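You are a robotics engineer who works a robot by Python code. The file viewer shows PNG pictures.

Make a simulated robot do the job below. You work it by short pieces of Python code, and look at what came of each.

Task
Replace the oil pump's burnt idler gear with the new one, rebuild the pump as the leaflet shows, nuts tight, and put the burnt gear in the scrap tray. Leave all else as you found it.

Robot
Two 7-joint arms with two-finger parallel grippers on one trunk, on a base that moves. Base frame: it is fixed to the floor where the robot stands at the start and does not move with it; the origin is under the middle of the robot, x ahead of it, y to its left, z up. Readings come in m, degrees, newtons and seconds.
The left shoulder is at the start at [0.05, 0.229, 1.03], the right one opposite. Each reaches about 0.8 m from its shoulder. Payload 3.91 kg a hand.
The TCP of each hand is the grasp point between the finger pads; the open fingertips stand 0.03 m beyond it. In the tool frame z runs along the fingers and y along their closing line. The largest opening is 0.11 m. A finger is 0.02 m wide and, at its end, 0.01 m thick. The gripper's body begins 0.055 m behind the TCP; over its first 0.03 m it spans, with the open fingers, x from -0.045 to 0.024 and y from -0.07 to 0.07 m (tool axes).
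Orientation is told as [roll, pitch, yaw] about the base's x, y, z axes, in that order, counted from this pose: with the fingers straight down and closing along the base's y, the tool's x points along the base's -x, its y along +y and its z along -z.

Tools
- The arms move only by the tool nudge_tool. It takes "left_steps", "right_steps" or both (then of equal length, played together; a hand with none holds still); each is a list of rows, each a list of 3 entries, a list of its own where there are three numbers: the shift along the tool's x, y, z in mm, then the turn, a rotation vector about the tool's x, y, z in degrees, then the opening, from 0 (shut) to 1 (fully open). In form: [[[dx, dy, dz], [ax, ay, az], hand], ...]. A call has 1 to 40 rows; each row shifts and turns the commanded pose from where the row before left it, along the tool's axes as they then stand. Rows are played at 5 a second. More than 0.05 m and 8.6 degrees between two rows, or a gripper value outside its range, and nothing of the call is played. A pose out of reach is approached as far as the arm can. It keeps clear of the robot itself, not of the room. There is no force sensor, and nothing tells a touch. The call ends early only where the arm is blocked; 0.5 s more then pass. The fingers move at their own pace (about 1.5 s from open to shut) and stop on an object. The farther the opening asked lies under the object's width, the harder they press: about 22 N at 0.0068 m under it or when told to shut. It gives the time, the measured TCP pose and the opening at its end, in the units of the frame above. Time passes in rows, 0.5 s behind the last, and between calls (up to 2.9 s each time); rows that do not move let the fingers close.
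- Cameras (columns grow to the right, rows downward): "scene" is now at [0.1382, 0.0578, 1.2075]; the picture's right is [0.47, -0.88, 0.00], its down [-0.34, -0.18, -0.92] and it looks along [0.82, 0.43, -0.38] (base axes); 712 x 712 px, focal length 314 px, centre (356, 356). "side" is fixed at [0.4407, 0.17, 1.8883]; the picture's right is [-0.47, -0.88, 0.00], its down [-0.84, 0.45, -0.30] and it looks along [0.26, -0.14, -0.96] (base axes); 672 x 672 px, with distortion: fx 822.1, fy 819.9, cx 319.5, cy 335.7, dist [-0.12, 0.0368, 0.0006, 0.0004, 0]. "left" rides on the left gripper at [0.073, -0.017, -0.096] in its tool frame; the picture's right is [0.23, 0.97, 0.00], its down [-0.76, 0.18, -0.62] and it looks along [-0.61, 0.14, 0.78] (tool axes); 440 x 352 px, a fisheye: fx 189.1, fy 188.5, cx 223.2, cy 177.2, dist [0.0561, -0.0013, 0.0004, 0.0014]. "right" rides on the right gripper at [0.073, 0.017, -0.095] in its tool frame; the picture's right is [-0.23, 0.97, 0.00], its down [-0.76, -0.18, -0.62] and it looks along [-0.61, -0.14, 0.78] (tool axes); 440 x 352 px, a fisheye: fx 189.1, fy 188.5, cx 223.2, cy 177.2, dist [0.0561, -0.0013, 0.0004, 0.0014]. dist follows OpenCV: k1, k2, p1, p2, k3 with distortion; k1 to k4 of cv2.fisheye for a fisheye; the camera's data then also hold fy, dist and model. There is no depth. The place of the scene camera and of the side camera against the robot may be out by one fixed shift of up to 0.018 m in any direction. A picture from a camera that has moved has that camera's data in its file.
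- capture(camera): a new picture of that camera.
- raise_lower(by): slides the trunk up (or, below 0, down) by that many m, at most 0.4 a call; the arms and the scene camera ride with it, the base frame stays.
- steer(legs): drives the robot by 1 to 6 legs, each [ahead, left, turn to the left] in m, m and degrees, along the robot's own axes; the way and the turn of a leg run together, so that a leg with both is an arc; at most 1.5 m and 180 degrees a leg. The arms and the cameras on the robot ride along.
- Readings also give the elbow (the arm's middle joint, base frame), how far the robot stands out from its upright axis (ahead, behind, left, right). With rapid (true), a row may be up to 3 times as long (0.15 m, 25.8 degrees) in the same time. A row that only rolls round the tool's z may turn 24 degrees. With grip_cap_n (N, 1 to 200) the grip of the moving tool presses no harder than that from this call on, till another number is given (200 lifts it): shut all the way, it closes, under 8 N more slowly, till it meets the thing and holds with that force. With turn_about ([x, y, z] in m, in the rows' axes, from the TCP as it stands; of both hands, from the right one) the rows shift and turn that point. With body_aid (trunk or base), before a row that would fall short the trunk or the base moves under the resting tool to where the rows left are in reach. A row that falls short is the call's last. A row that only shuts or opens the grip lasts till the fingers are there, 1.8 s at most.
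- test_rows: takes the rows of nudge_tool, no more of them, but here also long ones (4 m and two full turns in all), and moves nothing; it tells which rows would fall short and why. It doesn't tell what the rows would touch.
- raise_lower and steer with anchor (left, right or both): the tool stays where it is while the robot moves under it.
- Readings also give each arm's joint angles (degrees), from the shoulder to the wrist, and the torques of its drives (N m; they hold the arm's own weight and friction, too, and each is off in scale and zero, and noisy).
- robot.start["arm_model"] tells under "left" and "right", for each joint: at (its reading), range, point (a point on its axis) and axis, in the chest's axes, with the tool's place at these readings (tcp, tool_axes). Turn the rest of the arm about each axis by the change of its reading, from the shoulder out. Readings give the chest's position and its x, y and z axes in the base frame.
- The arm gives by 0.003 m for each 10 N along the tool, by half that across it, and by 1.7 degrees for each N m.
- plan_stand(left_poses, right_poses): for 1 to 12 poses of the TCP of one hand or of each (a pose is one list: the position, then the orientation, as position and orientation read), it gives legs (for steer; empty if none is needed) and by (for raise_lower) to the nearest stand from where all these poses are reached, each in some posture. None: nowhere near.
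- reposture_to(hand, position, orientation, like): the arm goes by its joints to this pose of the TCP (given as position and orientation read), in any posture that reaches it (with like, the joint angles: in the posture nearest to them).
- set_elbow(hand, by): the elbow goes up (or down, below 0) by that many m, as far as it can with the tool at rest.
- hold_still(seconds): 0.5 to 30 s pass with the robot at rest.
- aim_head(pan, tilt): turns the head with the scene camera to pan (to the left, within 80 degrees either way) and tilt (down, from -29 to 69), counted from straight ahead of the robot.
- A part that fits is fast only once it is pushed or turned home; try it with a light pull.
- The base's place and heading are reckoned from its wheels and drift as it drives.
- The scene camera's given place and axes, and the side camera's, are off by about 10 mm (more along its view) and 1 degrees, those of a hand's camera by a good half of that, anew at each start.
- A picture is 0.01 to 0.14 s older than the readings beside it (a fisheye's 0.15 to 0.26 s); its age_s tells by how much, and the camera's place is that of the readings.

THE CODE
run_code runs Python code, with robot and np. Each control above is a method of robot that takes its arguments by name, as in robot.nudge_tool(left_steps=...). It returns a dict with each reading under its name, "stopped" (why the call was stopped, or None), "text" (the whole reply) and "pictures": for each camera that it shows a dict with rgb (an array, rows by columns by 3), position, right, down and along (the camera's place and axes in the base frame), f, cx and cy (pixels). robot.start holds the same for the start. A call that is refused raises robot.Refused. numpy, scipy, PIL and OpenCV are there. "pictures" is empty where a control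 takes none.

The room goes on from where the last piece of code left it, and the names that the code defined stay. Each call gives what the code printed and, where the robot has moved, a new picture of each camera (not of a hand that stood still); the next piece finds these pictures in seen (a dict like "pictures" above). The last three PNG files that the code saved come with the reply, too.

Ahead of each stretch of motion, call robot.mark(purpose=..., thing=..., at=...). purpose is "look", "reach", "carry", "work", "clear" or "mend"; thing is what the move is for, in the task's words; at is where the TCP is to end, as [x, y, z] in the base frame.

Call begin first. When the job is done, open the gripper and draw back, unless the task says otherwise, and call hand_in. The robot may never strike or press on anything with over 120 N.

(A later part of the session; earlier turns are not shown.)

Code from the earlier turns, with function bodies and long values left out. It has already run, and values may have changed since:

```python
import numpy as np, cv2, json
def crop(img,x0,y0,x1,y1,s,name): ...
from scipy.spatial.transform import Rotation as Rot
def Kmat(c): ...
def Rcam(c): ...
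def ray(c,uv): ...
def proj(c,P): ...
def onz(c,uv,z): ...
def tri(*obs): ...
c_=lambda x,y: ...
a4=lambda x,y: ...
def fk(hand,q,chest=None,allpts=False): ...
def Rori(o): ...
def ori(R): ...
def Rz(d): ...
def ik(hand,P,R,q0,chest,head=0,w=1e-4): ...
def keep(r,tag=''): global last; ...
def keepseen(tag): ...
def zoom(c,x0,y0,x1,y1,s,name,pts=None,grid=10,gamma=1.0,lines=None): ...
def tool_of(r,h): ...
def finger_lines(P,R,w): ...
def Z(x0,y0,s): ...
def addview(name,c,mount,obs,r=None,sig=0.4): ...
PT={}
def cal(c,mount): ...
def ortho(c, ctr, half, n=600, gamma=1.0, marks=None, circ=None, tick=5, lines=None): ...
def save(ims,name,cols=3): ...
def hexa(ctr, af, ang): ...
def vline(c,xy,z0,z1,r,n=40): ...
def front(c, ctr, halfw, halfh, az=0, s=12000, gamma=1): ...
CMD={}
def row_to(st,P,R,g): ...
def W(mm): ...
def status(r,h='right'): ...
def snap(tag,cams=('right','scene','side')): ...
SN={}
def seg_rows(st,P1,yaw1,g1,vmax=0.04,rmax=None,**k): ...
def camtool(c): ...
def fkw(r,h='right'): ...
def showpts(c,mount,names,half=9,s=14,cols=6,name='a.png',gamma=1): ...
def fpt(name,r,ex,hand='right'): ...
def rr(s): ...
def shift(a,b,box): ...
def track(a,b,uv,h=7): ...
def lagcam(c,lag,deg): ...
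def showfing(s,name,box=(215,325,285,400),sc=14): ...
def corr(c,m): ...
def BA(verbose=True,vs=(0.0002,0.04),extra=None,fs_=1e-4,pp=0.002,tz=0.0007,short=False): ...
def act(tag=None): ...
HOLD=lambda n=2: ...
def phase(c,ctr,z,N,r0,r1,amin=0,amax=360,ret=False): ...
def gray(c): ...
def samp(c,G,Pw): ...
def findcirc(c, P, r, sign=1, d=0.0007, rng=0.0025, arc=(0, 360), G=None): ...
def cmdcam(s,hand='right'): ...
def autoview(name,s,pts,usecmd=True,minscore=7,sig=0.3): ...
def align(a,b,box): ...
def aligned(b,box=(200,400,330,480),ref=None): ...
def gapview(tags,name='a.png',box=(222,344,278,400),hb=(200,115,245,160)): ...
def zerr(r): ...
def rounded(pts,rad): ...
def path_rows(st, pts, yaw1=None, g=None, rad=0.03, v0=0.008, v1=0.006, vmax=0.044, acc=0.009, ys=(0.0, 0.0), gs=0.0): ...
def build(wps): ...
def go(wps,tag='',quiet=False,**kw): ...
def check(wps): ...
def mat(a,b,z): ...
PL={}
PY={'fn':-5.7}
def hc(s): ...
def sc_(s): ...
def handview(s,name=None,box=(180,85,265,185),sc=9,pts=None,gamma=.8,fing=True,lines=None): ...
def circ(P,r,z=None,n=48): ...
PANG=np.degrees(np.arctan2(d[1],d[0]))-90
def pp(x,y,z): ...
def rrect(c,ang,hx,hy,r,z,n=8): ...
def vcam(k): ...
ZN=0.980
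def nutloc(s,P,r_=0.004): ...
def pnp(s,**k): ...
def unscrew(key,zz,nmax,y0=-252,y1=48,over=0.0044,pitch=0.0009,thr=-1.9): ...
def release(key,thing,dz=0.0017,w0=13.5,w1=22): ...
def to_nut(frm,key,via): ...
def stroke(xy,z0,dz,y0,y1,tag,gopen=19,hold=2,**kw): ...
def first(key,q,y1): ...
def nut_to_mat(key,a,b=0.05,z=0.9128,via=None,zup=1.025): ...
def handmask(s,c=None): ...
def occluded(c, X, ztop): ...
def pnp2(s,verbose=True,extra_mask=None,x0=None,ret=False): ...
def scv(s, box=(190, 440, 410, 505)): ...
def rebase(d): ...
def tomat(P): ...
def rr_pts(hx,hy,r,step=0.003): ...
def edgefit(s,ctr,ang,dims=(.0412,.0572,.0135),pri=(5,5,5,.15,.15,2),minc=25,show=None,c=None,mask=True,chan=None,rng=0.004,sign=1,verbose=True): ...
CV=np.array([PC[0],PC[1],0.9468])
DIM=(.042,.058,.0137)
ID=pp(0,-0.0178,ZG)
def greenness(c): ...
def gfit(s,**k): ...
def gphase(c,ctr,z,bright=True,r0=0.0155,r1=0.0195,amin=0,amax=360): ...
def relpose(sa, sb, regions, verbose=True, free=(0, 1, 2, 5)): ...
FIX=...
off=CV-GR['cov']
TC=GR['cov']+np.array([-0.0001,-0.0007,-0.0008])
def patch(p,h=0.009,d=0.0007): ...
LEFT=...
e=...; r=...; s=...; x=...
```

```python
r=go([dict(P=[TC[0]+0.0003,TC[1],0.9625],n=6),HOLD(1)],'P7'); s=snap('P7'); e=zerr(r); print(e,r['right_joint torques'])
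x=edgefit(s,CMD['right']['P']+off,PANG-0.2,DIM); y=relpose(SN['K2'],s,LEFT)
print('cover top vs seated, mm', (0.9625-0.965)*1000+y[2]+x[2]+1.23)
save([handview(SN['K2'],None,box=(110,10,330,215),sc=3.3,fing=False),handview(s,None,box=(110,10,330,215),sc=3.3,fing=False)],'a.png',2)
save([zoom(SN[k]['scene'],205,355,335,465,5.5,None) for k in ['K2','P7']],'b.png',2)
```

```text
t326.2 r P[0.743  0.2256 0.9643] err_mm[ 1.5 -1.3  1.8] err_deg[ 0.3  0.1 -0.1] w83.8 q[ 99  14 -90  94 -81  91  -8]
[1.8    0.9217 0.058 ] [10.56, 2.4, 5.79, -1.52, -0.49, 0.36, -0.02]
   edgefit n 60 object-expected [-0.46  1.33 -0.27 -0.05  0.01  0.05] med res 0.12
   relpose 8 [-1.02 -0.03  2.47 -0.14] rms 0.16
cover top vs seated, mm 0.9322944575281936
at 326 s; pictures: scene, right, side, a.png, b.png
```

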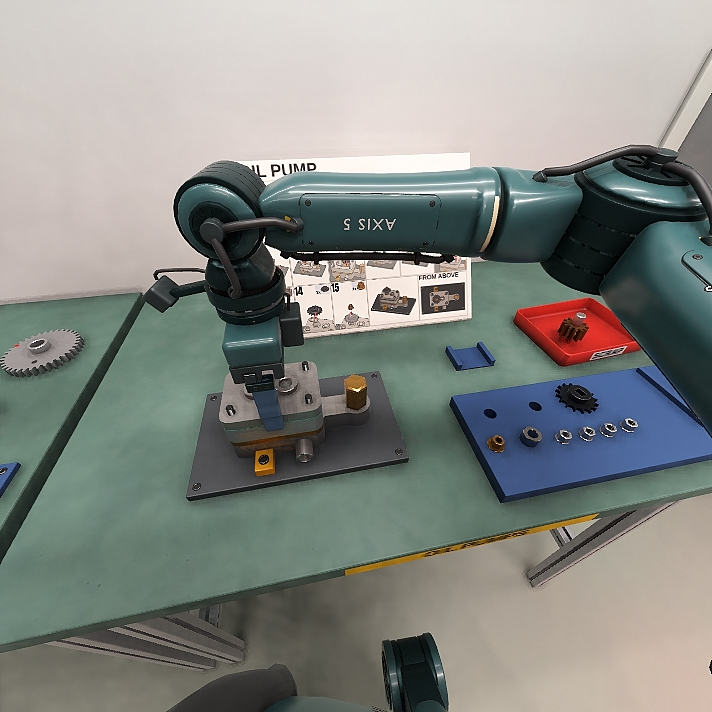

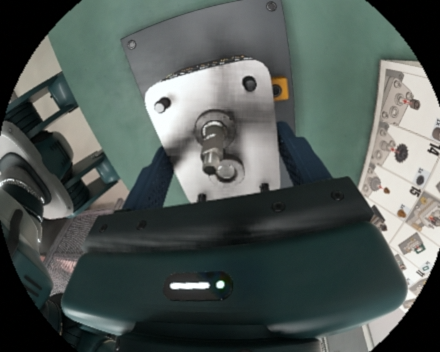

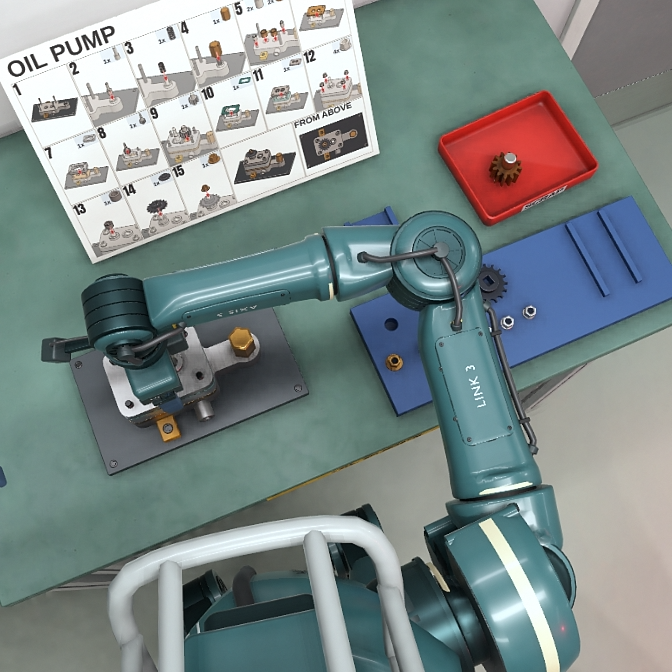

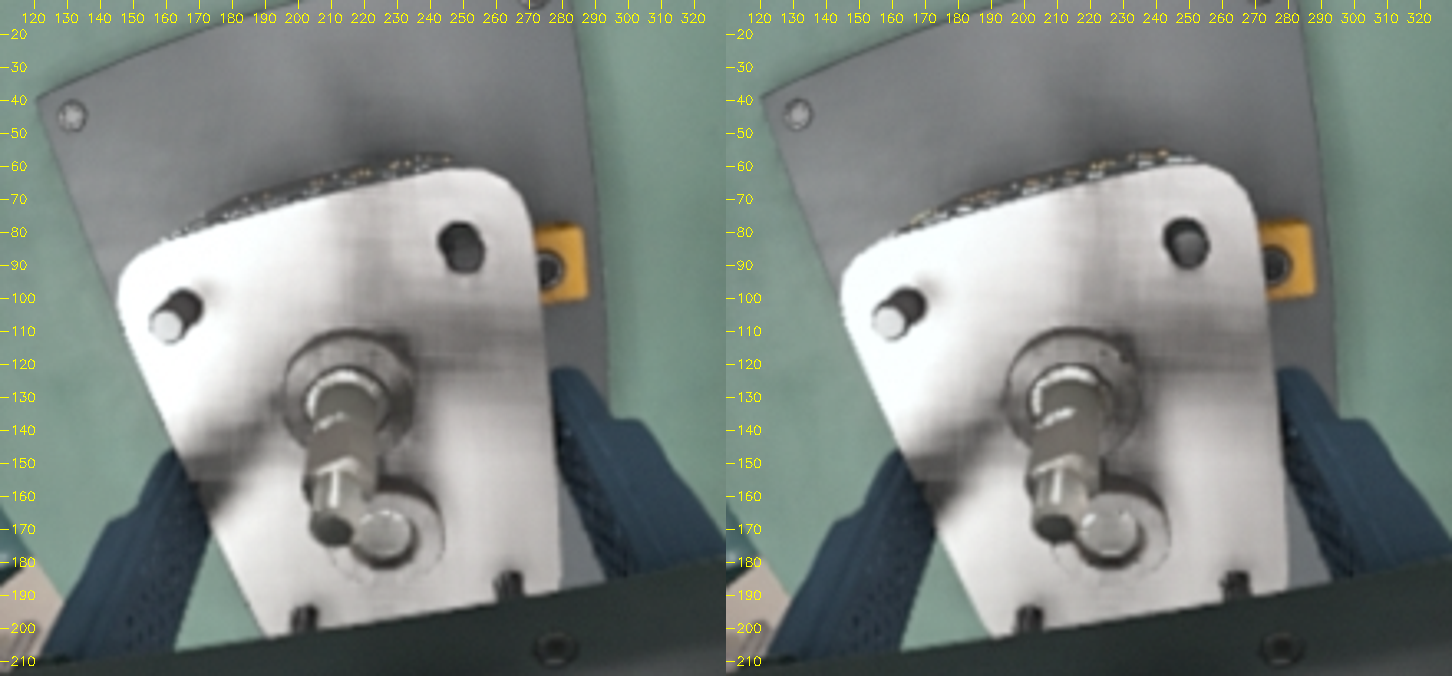

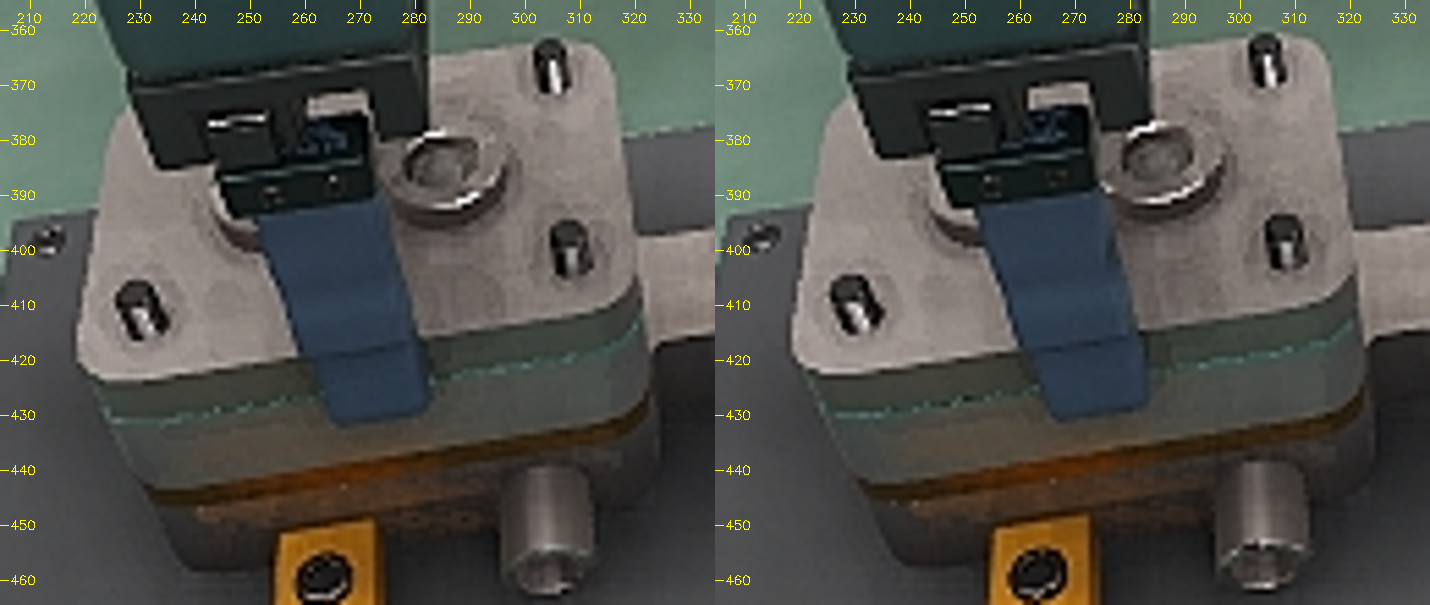

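```python
r=go([dict(P=[TC[0]+0.0006,TC[1],0.9602],n=2)],'P8'); s=snap('P8'); e=zerr(r); print(e,r['right_joint torques'])
x=edgefit(s,CMD['right']['P']+off,PANG-0.2,DIM); y=relpose(SN['K2'],s,LEFT)
print('cover top vs seated, mm', (0.9602-0.965)*1000+y[2]+x[2]+1.23)
robot.mark(purpose='clear',thing='cover',at=[TC[0],TC[1],1.04])
r=go([dict(P=[TC[0]+0.0003,TC[1],0.962],g=W(94),n=1)],'P9'); s=snap('P9'); print(zerr(r))
x=edgefit(s,CV,PANG,DIM); y=relpose(SN['K2'],s,LEFT); print(x[:3]+y[:3],'ref',[-0.52,0.53,-1.23])
```

```text
t326.7 r P[0.743  0.2257 0.9642] err_mm[ 1.2 -1.2  4. ] err_deg[ 0.3  0.1 -0.1] w83.8 q[ 99  14 -90  94 -81  91  -9]
[4.     3.1024 3.9525] [9.24, 1.11, 4.8, -1.37, -0.52, 0.04, -0.05]
   edgefit n 60 object-expected [-0.46  1.34 -0.27 -0.03  0.    0.05] med res 0.13
   relpose 8 [-1.23  0.16  4.69 -0.13] rms 0.15
cover top vs seated, mm 0.8540162873627826
t327.4 r P[0.7441 0.2237 0.9614] err_mm[ 2.6 -3.2 -0.6] err_deg[ 0.2  0.1 -0.1] w93.6 q[ 98  14 -91  94 -82  91  -9]
[-0.6    -0.8803  0.5418]
   edgefit n 75 object-expected [-1.69  2.31 -1.01  0.01  0.   -0.07] med res 0.10
   relpose 8 [ 0.58 -1.29  0.72 -0.2 ] rms 0.22
[-1.1152  1.0132 -0.2872] ref [-0.52, 0.53, -1.23]
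at 327 s; pictures: scene, right, side
```

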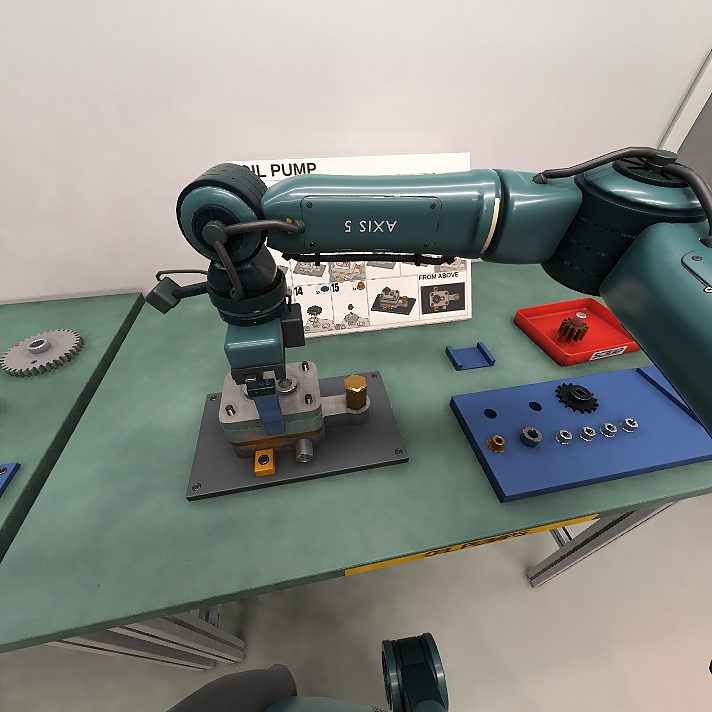

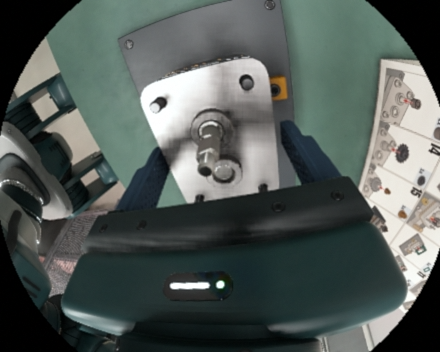

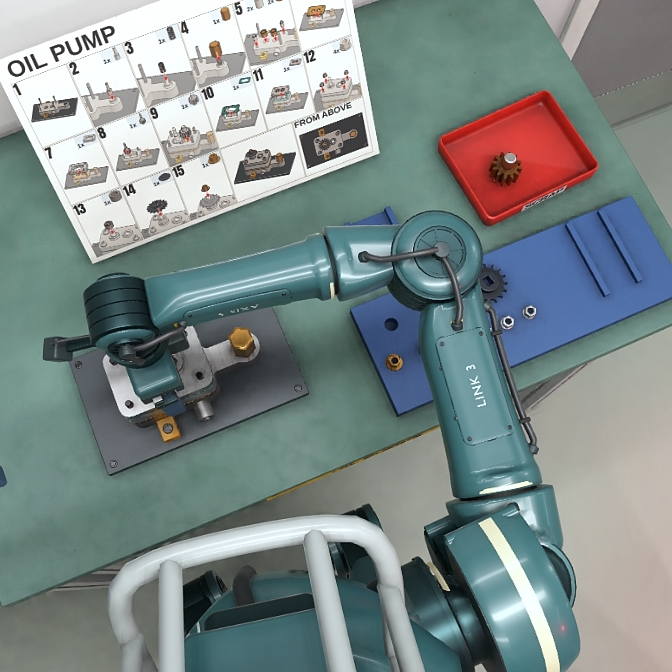

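```python
s=snap('P9b')
def disc(p,r,d=0.0004):
    t=np.arange(-r,r,d); X,Y=np.meshgrid(t,t); m=X**2+Y**2<r*r; return np.stack([p[0]+X[m],p[1]+Y[m],np.full(m.sum(),p[2])],1)
for k in ['K2','P7','P8','P9b','K3','P6']:
    ss=SN[k]; c=hc(ss)
    ctr=CV if k=='P9b' else ss['cmd']['right']['P']+off
    x=edgefit(ss,ctr,PANG,DIM,verbose=False); cc=ctr+x[:3]/1000
    out=[]
    for key,sg in (('nNL',1),('nFL',1),('shaft',1)):
        out.append(np.round(proj(c,PT[key]+(cc-CV))[0],1))
    print(k,np.round((cc-CV)*1000,2),out)
ims=[]
for k in ['K2','P8','P9b']:
    ss=SN[k]; ctr=CV if k=='P9b' else ss['cmd']['right']['P']+off
    x=edgefit(ss,ctr,PANG,DIM,verbose=False); d=ctr+x[:3]/1000-CV
    for key in ('nNL','nFL','shaft','idl'):
        p=PT[key].copy()
        if key=='idl': p=np.array([ID[0],ID[1],0.9498])
        ims.append(ortho(hc(ss),p+d,0.012,n=340,circ=[0.0035 if key!='idl' else 0.008]))
save(ims,'a.png',4)
save([zoom(SN[k]['scene'],210,395,330,450,11,None) for k in ['K2','P9b']],'b.png',1)
```

```text
K2 [-0.52  0.53 -1.23] [array([160.8, 108.9]), array([250.6,  87.2]), array([211.3, 172.9])]
P7 [-0.26  0.63 -2.77] [array([159.7, 108.4]), array([250.3,  86. ]), array([210.5, 172.8])]
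P8 [ 0.04  0.64 -5.07] [array([159.7, 108.4]), array([250.3,  86. ]), array([210.5, 172.8])]
P9b [-1.7   2.36 -0.95] [array([155.3, 108. ]), array([247.5,  84.7]), array([205.9, 173.9])]
K3 [-0.57  0.63  9.93] [array([160.6, 108.8]), array([250.5,  87.1]), array([211.1, 173. ])]
P6 [-0.57  0.65  9.75] [array([159.6, 108.4]), array([250.3,  86. ]), array([210.5, 172.8])]
at 327 s; pictures: a.png, b.png
```

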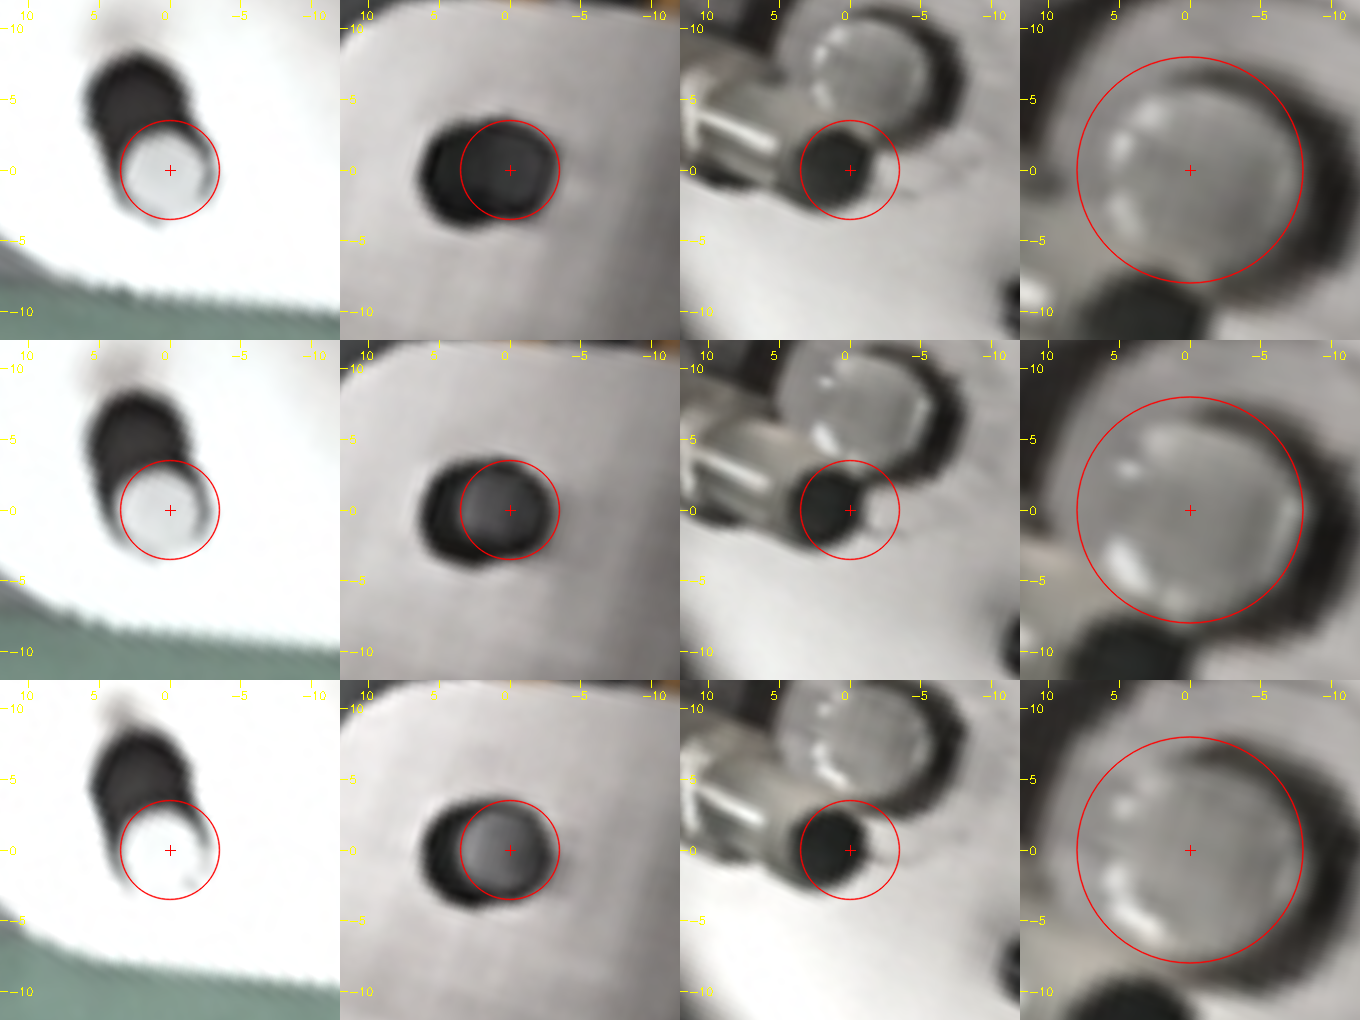

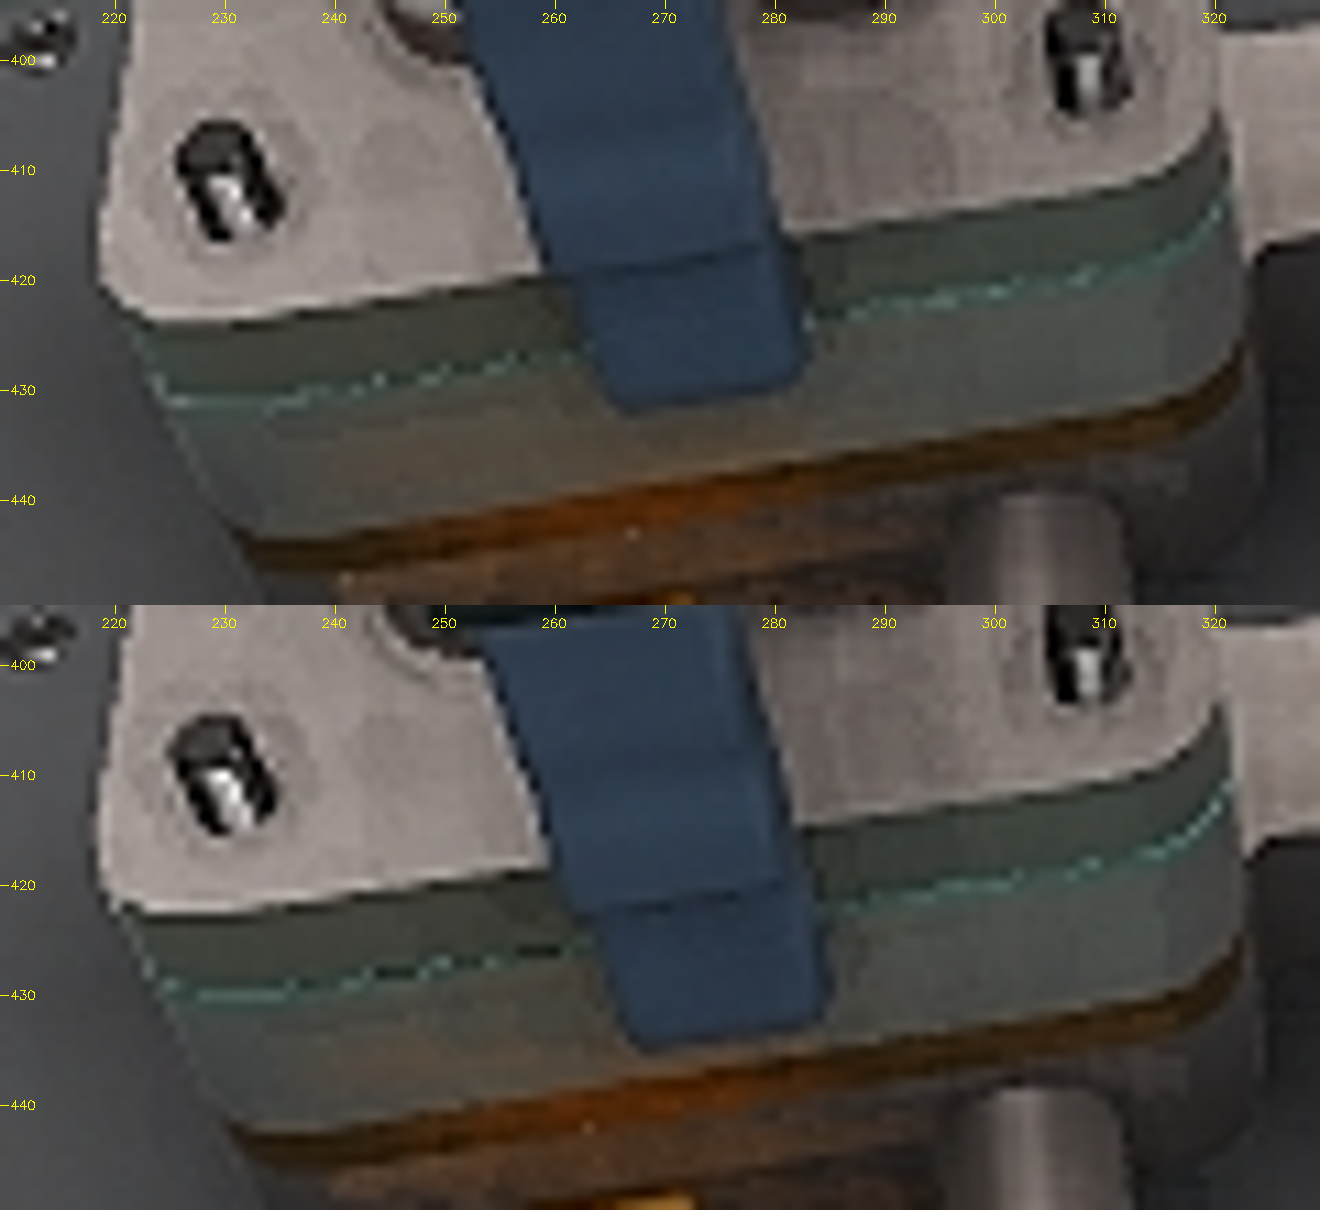

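```python
def mat_nut(key,pts,gs=0.09,ys=(0.02,0.03),w=22):
    N=PL[key]; robot.mark(purpose='reach',thing='cover nut',at=list(N))
    r=go([dict(path=pts+[N+[0,0,0.07],N+[0,0,0.016]],yaw=PY[key],ys=ys,g=W(w),gs=gs,rad=0.025,v0=0.006,v1=0.004),HOLD(2)],key+'_m'); s=snap(key+'_m'); print(np.round(zerr(r),1)); return s
def nutref(key,s):
    # where the nut's bore is seen, now and when it was let go
    N=PL[key]; top=np.array([N[0],N[1],N[2]-0.0222])
    q0,s0=findcirc(hc(SN[key+'_rel']),top,0.004,1,rng=0.004); q,s1=findcirc(hc(s),top,0.004,1,rng=0.004)
    print('   at release',np.round((q0-top)[:2]*1000,2),'%.1f'%s0,' now',np.round((q-top)[:2]*1000,2),'%.1f'%s1)
    save([ortho(hc(SN[key+'_rel']),q0,0.016,n=500,circ=[0.004,0.0075]),ortho(hc(s),q,0.016,n=500,circ=[0.004,0.0075])],'a.png',2)
    return q0,q
rebase([0.8,-1.2,0])
P0=CMD['right']['P']
s=mat_nut('nNR',[[P0[0],P0[1],1.025],[0.68,0.05,1.025]])
q0,q=nutref('nNR',s)
```

```text
t330.9 r P[ 0.6103 -0.1254  0.9288] err_mm[ 1.5 -0.5 -0.7] err_deg[-0.  -0.1 -0.1] w22.0 q[ 90  87 -86 130 -88  93 -46]
[-0.7 -1.   0.4]
   at release [0.56 2.08] 7.5  now [1.71 3.01] 8.1
at 331 s; pictures: scene, right, side, a.png
```

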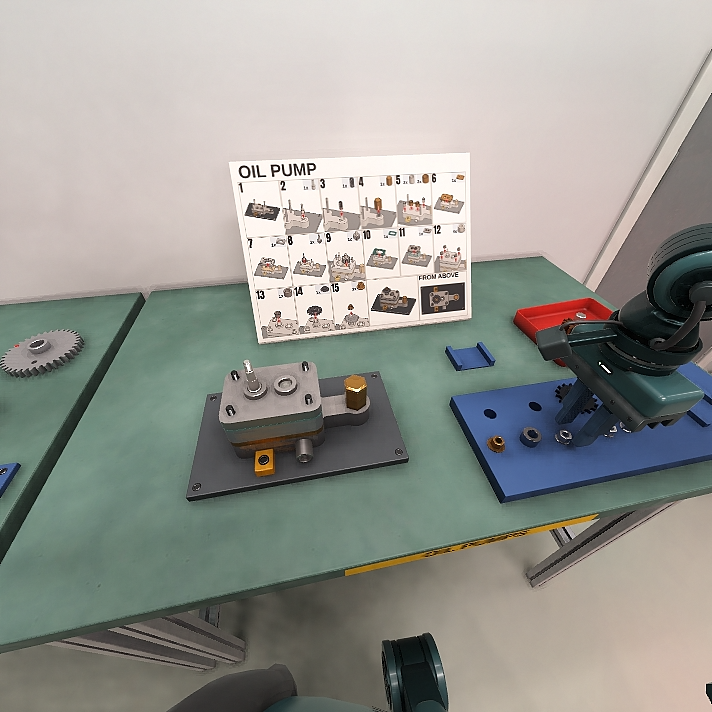

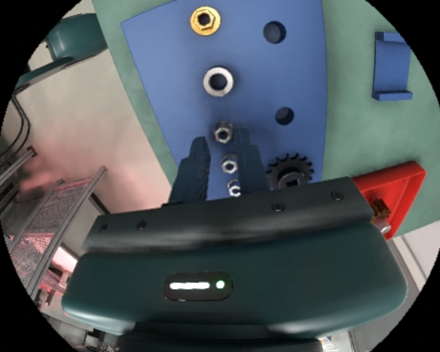

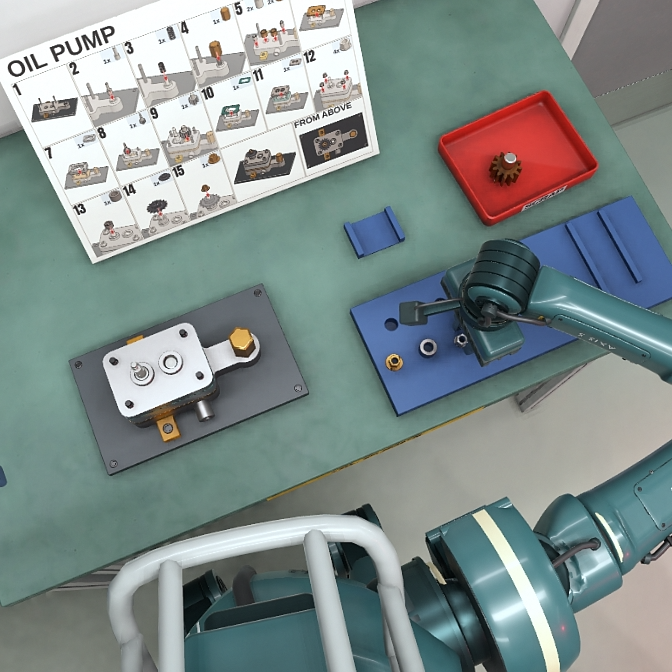

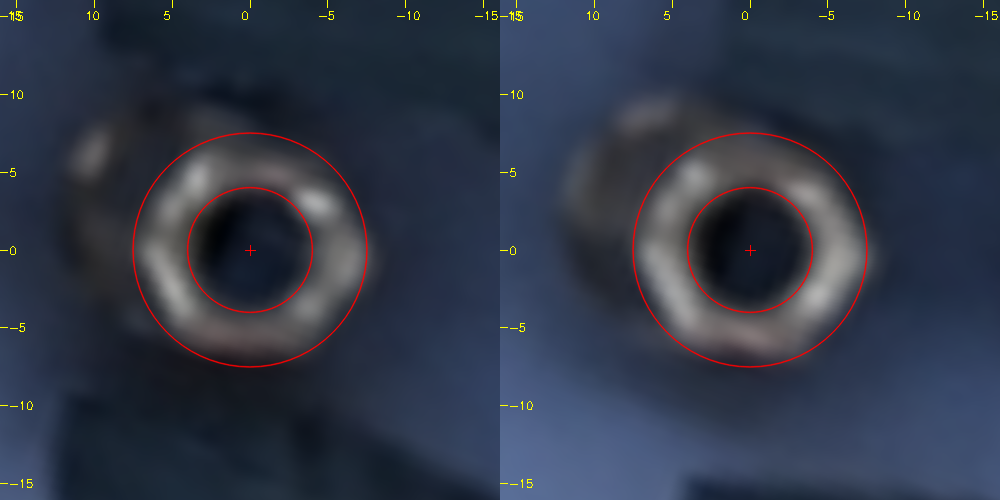

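```python
def inhand(s,dz=0.0222,rng=0.004):
    st=s['cmd']['right']; top=st['P']-[0,0,dz]; q,sc=findcirc(hc(s),top,0.004,1,rng=rng); return (st['R'].T@(q-top))[:2]*1000,sc
def covpose(s,verbose=False):
    # the camera, moved so that the cover outline fits: gives true - command of the hand
    x=edgefit(s,CV,PANG,DIM,verbose=verbose,pri=(5,5,5,.3,.3,4),minc=15); c=hc(s); Q=Rot.from_rotvec(np.radians(x[3:])).as_matrix()
    f=lambda p:CV+Q.T@(p-CV-x[:3]/1000); d=dict(c); d['position']=f(c['position']); d['right'],d['down'],d['along']=Rcam(c)@Q
    tip=s['cmd']['right']['P']-[0,0,.028]
    return d,(f(tip)-tip)*1000,x
for key in ['nNR','nFL','nNL','nFR']:
    for t in ['over','grip','s1','u0','u1','u2','u3','down','rel']:
        k=key+'_'+t
        if key=='nNR' and t in('over','grip','s1'): k={'over':'H1','grip':'H2','s1':'H3'}[t]
        ss=SN[k]; st=ss['cmd']['right']; ih,sc=inhand(ss)
        o='%-9s yaw%7.1f z%.4f inhand %s %.1f'%(k,st['yaw'],st['P'][2],np.round(ih,1),sc)
        if t not in('down','rel'):
            d,e,x=covpose(ss); n={'over':0,'grip':0,'s1':1,'u0':2,'u1':3,'u2':4,'u3':4.6}[t]
            q,sc=findcirc(d,PT[key]+[0,0,n*0.00085],0.004,1)
            o+='  hand-stud %s dz %.1f yawerr %.1f  nut-PT %s %.1f'%(np.round((st['P']-PT[key])[:2]*1000+e[:2],1),e[2],-x[5],np.round((q-PT[key])[:2]*1000,1),sc)
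        print(o)
```

```text
H1        yaw -245.5 z1.0000 inhand [1.5 0.3] 1.6  hand-stud [ 0.8 -0.3] dz 0.4 yawerr 0.3  nut-PT [-0.3 -0.5] 10.0
H2        yaw -245.5 z0.9800 inhand [0.2 0.1] 7.3  hand-stud [-0.2 -1. ] dz 1.2 yawerr -0.0  nut-PT [-0.3 -0.5] 7.3
H3        yaw   48.0 z0.9810 inhand [ 0.2 -0.1] 6.8  hand-stud [-0.4 -0.5] dz -0.1 yawerr 0.1  nut-PT [-0.5 -0.7] 6.8
nNR_u0    yaw   48.0 z0.9849 inhand [1.2 0.1] 5.9  hand-stud [ 0.  -0.1] dz -2.9 yawerr -0.0  nut-PT [-0.7 -0.8] 5.9
nNR_u1    yaw   48.0 z0.9858 inhand [ 0.2 -0. ] 6.2  hand-stud [-2.4 -1.7] dz 2.3 yawerr -5.2  nut-PT [ 0.4 -0.2] 6.3
nNR_u2    yaw   48.0 z0.9871 inhand [0.2 0. ] 6.7  hand-stud [-0.8 -0.9] dz -2.0 yawerr -1.3  nut-PT [-0.2 -0.5] 6.8
nNR_u3    yaw   48.0 z0.9880 inhand [ 0.7 -0. ] 5.4  hand-stud [-0.1 -0.5] dz 1.3 yawerr 1.9  nut-PT [2.  0.8] 5.5
nNR_down  yaw  -95.5 z0.9118 inhand [ 0.6 -0.3] 6.9
nNR_rel   yaw  -95.5 z0.9135 inhand [2.1 0.4] 7.5
nFL_over  yaw -245.5 z1.0000 inhand [-2.1  1.4] 4.0  hand-stud [ 0.8 -1.2] dz 1.5 yawerr 0.1  nut-PT [-0.   0.1] 10.6
nFL_grip  yaw -245.5 z0.9800 inhand [0.3 0.2] 9.3  hand-stud [ 0.4 -0.6] dz 1.8 yawerr 0.1  nut-PT [0.1 0.1] 9.2
nFL_s1    yaw   42.0 z0.9810 inhand [0.7 0.1] 6.2  hand-stud [-0.7 -0. ] dz 1.9 yawerr -4.9  nut-PT [-0.2  0.1] 6.2
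nFL_u0    yaw   42.0 z0.9821 inhand [ 0.3 -0.1] 6.2  hand-stud [-0.8 -0. ] dz 1.2 yawerr -6.1  nut-PT [-0.1  0.1] 6.2
nFL_u1    yaw   42.0 z0.9830 inhand [ 0.7 -0. ] 6.1  hand-stud [-0.3  0.3] dz 1.3 yawerr -4.8  nut-PT [0.1 0.3] 6.1
nFL_u2    yaw   42.0 z0.9839 inhand [1.5 0.2] 6.1  hand-stud [-0.1  0.3] dz 2.8 yawerr -1.3  nut-PT [0.3 0.4] 6.2
nFL_u3    yaw   42.0 z0.9880 inhand [1.3 0.3] 5.6  hand-stud [-0.4  0.2] dz 3.1 yawerr -0.9  nut-PT [2.  1.5] 5.6
nFL_down  yaw  -95.5 z0.9128 inhand [ 1.2 -0.1] 6.4
nFL_rel   yaw  -95.5 z0.9138 inhand [1. 0.] 7.5
nNL_over  yaw -245.5 z1.0000 inhand [ 0.1 -2.4] 3.0  hand-stud [ 0.4 -1.2] dz 1.6 yawerr 0.1  nut-PT [-0.2 -0. ] 9.6
nNL_grip  yaw -245.5 z0.9800 inhand [-0.8  0.2] 7.9  hand-stud [ 0.6 -1.6] dz 1.8 yawerr 0.3  nut-PT [-0.2 -0. ] 7.9
nNL_s1    yaw   50.0 z0.9810 inhand [-0.5  0.3] 6.1  hand-stud [-2.  -1.2] dz 1.4 yawerr -2.9  nut-PT [-1. -0.] 6.1
nNL_u0    yaw   50.0 z0.9821 inhand [0.4 0.2] 6.8  hand-stud [-1.4 -0.7] dz 1.5 yawerr -0.7  nut-PT [-0.9 -0.1] 6.7
nNL_u1    yaw   50.0 z0.9830 inhand [0.4 0.5] 6.0  hand-stud [-1.4  5.4] dz 3.2 yawerr -2.8  nut-PT [-2.1 -3.8] 2.3
nNL_u2    yaw   50.0 z0.9839 inhand [0.9 0.3] 6.3  hand-stud [-1.4 -0.3] dz 2.6 yawerr -1.9  nut-PT [-0.7  0.2] 6.3
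nNL_u3    yaw   50.0 z0.9880 inhand [0.5 0.1] 4.6  hand-stud [-0.8 -0.5] dz 3.1 yawerr -3.0  nut-PT [2.2 1.6] 4.7
nNL_down  yaw  -95.5 z0.9128 inhand [ 0.5 -0. ] 6.6
nNL_rel   yaw  -95.5 z0.9128 inhand [0.4 0.1] 7.6
nFR_over  yaw -245.5 z1.0000 inhand [ 1.7 -0.9] 0.0  hand-stud [ 1.2 -0.6] dz 1.0 yawerr 0.4  nut-PT [-0.1 -0.3] 10.5
nFR_grip  yaw -245.5 z0.9800 inhand [0.5 0.2] 8.6  hand-stud [ 0.  -0.7] dz 1.1 yawerr 0.1  nut-PT [-0.  -0.6] 8.5
nFR_s1    yaw   42.0 z0.9810 inhand [0.9 0.2] 6.6  hand-stud [-0.  -0.5] dz 1.0 yawerr -4.4  nut-PT [-0.2 -0.6] 6.6
nFR_u0    yaw   42.0 z0.9821 inhand [1.1 0.3] 6.5  hand-stud [ 0.3 -0.3] dz 1.0 yawerr -0.7  nut-PT [ 0.  -0.4] 6.5
nFR_u1    yaw   42.0 z0.9830 inhand [0.9 0.5] 6.3  hand-stud [-0.2 -0.7] dz 1.9 yawerr 0.2  nut-PT [ 0.  -0.3] 6.3
nFR_u2    yaw   42.0 z0.9839 inhand [0.9 0.4] 6.2  hand-stud [-0.4 -2. ] dz 9.5 yawerr -5.3  nut-PT [ 4.1 -0. ] 6.3
nFR_u3    yaw   42.0 z0.9880 inhand [1.  0.4] 6.1  hand-stud [ 0.3 -0.3] dz 2.4 yawerr -2.6  nut-PT [2.7 1. ] 6.0
nFR_down  yaw  -95.5 z0.9128 inhand [ 1.3 -0.2] 6.3
nFR_rel   yaw  -95.5 z0.9133 inhand [ 0.2 -0.1] 7.4
at 331 s; pictures: none, as the robot has not moved
```

```python
STUD={'nNR':PT['nNR']+[-.0004,-.0006,0],'nFL':PT['nFL']+[0,.0001,0],'nNL':PT['nNL']+[-.00055,0,0],'nFR':PT['nFR']+[-.00005,-.00045,0]}
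MATR=[patch(PT['hole'],0.013),patch([0.6677,-0.1248,0.8799],0.013),patch(PT['mFL']),patch(PT['mNL']),patch([0.6265,-0.0347,0.888],0.012),patch([0.6211,-0.0803,0.896],0.013),patch([0.661,-0.1925,0.886],0.03,0.0012)]
d_=(PT['mFR']-PT['mFL']); MATR+=[patch(PT['mNL']+d_*a) for a in (0.12,0.25,0.4)]+[patch(PT['mFL']+d_*a) for a in (0.12,0.25,0.4)]
for k in ['nNR_down','nNR_rel']: relpose(SN[k],s,MATR)
for key in ['nFL','nNL','nFR']:
    for t in ['_down','_rel']: print(key+t,end=''); relpose(SN['nNR_down'],SN[key+t],MATR)
```

```text
relpose 10 [-1.84 -1.86 -1.95 -0.3 ] rms 0.57
   relpose 10 [-1.33 -1.21 -1.3  -0.31] rms 0.56
nFL_down   relpose 6 [-8.4   1.56  4.74 -5.5 ] rms 0.51
nFL_rel   relpose 6 [-8.38  1.54  3.4  -5.38] rms 0.50
nNL_down   relpose 4 [-8.28 -3.72 -6.72 -5.52] rms 0.52
nNL_rel   relpose 4 [-7.93 -3.85 -7.54 -5.46] rms 0.53
nFR_down   relpose 2 [-5.83 -0.38  1.6  -5.52] rms 0.49
nFR_rel   relpose 2 [-2.19  2.64 -1.8  -0.61] rms 0.48
at 331 s; pictures: none, as the robot has not moved
```

```python
rebase([-1.6,-2.5,0])
def grip_nut(key):
    N=PL[key]; r=go([dict(P=N,n=3,g=W(19)),dict(g=0,n=1)],key+'_g'); s=snap(key+'_g'); print(np.round(zerr(r),1),r['right_joint torques'],'inhand',inhand(s)); return r,s
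r,s=grip_nut('nNR')
save([handview(SN[k],None,box=(180,105,265,185),sc=7) for k in ['nNR_down','nNR_g']],'a.png',2)
```

```text
t332.4 r P[ 0.6125 -0.1241  0.9127] err_mm[ 3.7  0.8 -0.8] err_deg[-0.1 -0.1 -0.1] w12.2 q[ 88  87 -88 130 -90  91 -46]
[-0.8 -0.3  0.1] [3.75, 0.39, 5.19, 0.06, 0.06, 0.01, -0.02] inhand (array([ 0.2463, -0.2477]), np.float64(6.772028923034668))
at 332 s; pictures: scene, right, side, a.png
```

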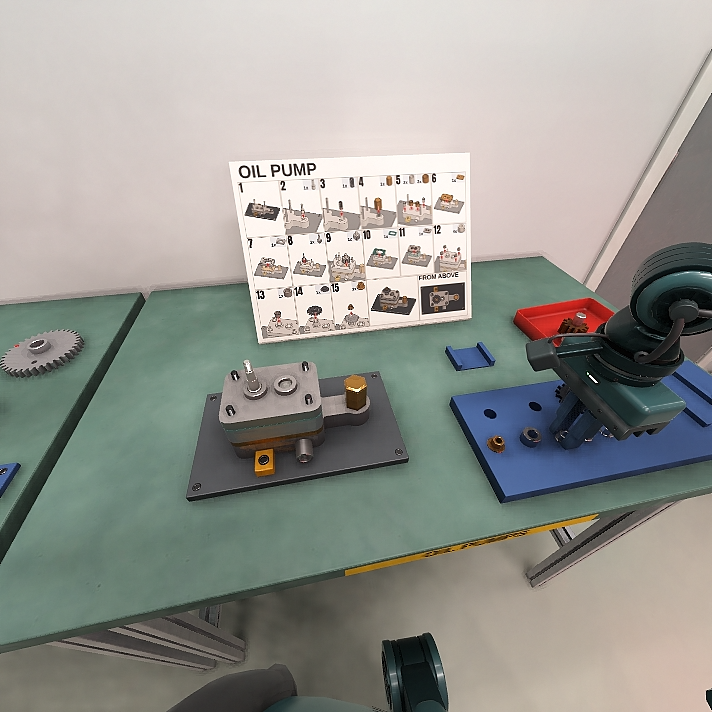

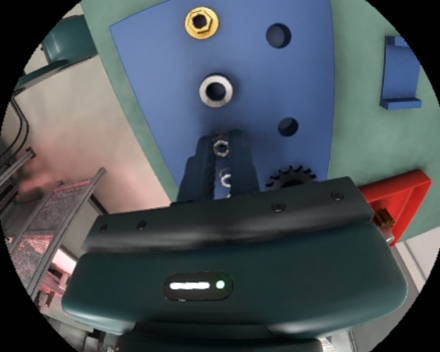

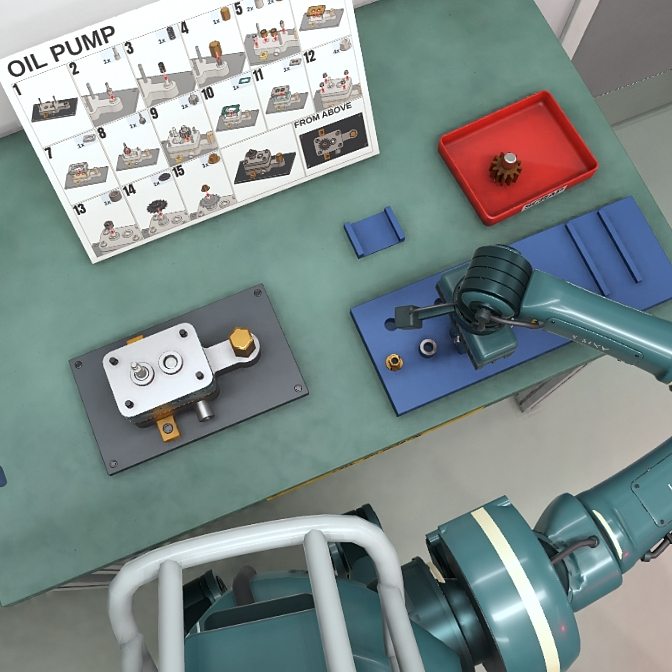

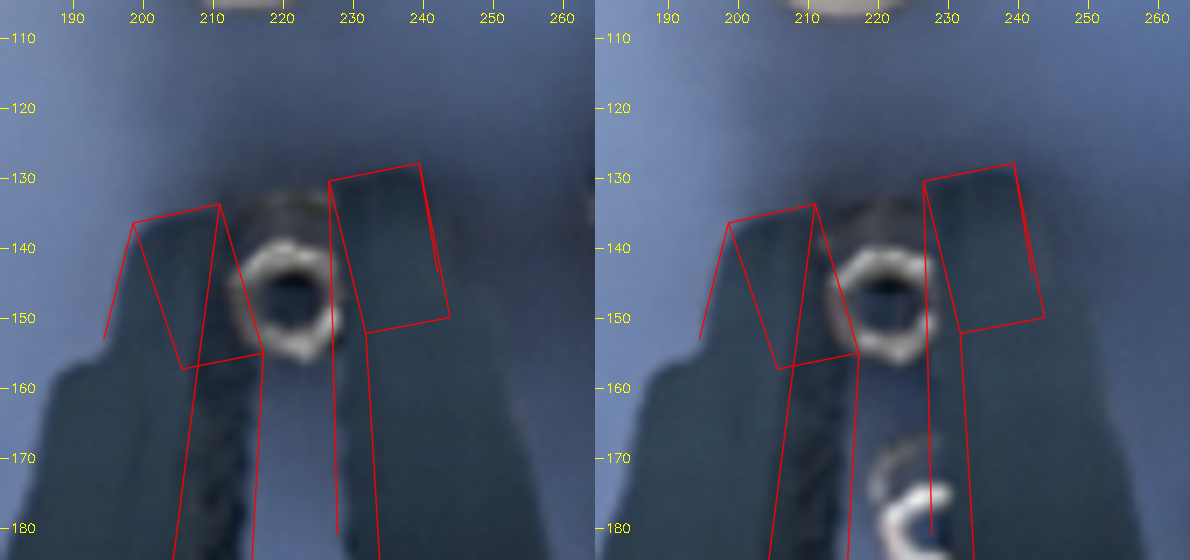

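```python
YR={'nNR':(48,-252),'nNL':(50,-250),'nFL':(42,-258),'nFR':(42,-258)}
def to_stud(key,via,zh=0.996,ys=(0.02,0.03),ztop=1.03):
    S=STUD[key]; robot.mark(purpose='carry',thing='cover nut',at=[S[0],S[1],ZN+0.004])
    r=go([dict(path=[PL[key]+[0,0,0.07]]+via+[[S[0],S[1],ztop],[S[0],S[1],zh]],yaw=YR[key][0],ys=ys,rad=0.025,v0=0.005,v1=0.003),HOLD(2)],key+'_h'); return look_stud(key,key+'_h',r)
def look_stud(key,tag,r):
    s=snap(tag); st=s['cmd']['right']; d,e,x=covpose(s,True); ih,sc=inhand(s); S=STUD[key]
    print('   zerr',np.round(zerr(r),1),r['right_joint torques'],'true-cmd',np.round(e,2),'inhand',np.round(ih,2),'%.1f'%sc,'nut-stud',np.round((st['P']-S)[:2]*1000+e[:2]+(st['R']@np.r_[ih,0])[:2],2))
    return s,d,e,ih
rebase([1.5,1.5,0])
s,d,e,ih=to_stud('nNR',[[0.665,0.04,1.02]])
S=STUD['nNR']
zoom(d,150,70,300,200,6,'a.png',lines=[proj(d,circ([S[0],S[1],z_],r_)) for z_,r_ in((0.958,0.0035),(0.9468,0.0045))])
zoom(s['scene'],260,355,340,425,12,'b.png')
```

```text
t337.2 r P[0.7108 0.1862 0.9971] err_mm[ 1.3 -0.1  1.1] err_deg[0. 0. 0.] w12.2 q[  97   21  -82  104  -81   99 -148]
   edgefit n 40 object-expected [-0.79  1.01 -2.21 -0.08 -0.11 -0.12] med res 0.07
   zerr [ 1.1 -0.1  0. ] [9.21, 0.59, 5.68, -0.62, -0.03, 0.07, -0.02] true-cmd [ 0.93 -1.11  2.2 ] inhand [ 1.43 -0.2 ] 2.2 nut-stud [ 0.12 -2.31]
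at 337 s; pictures: scene, right, side, a.png, b.png
```

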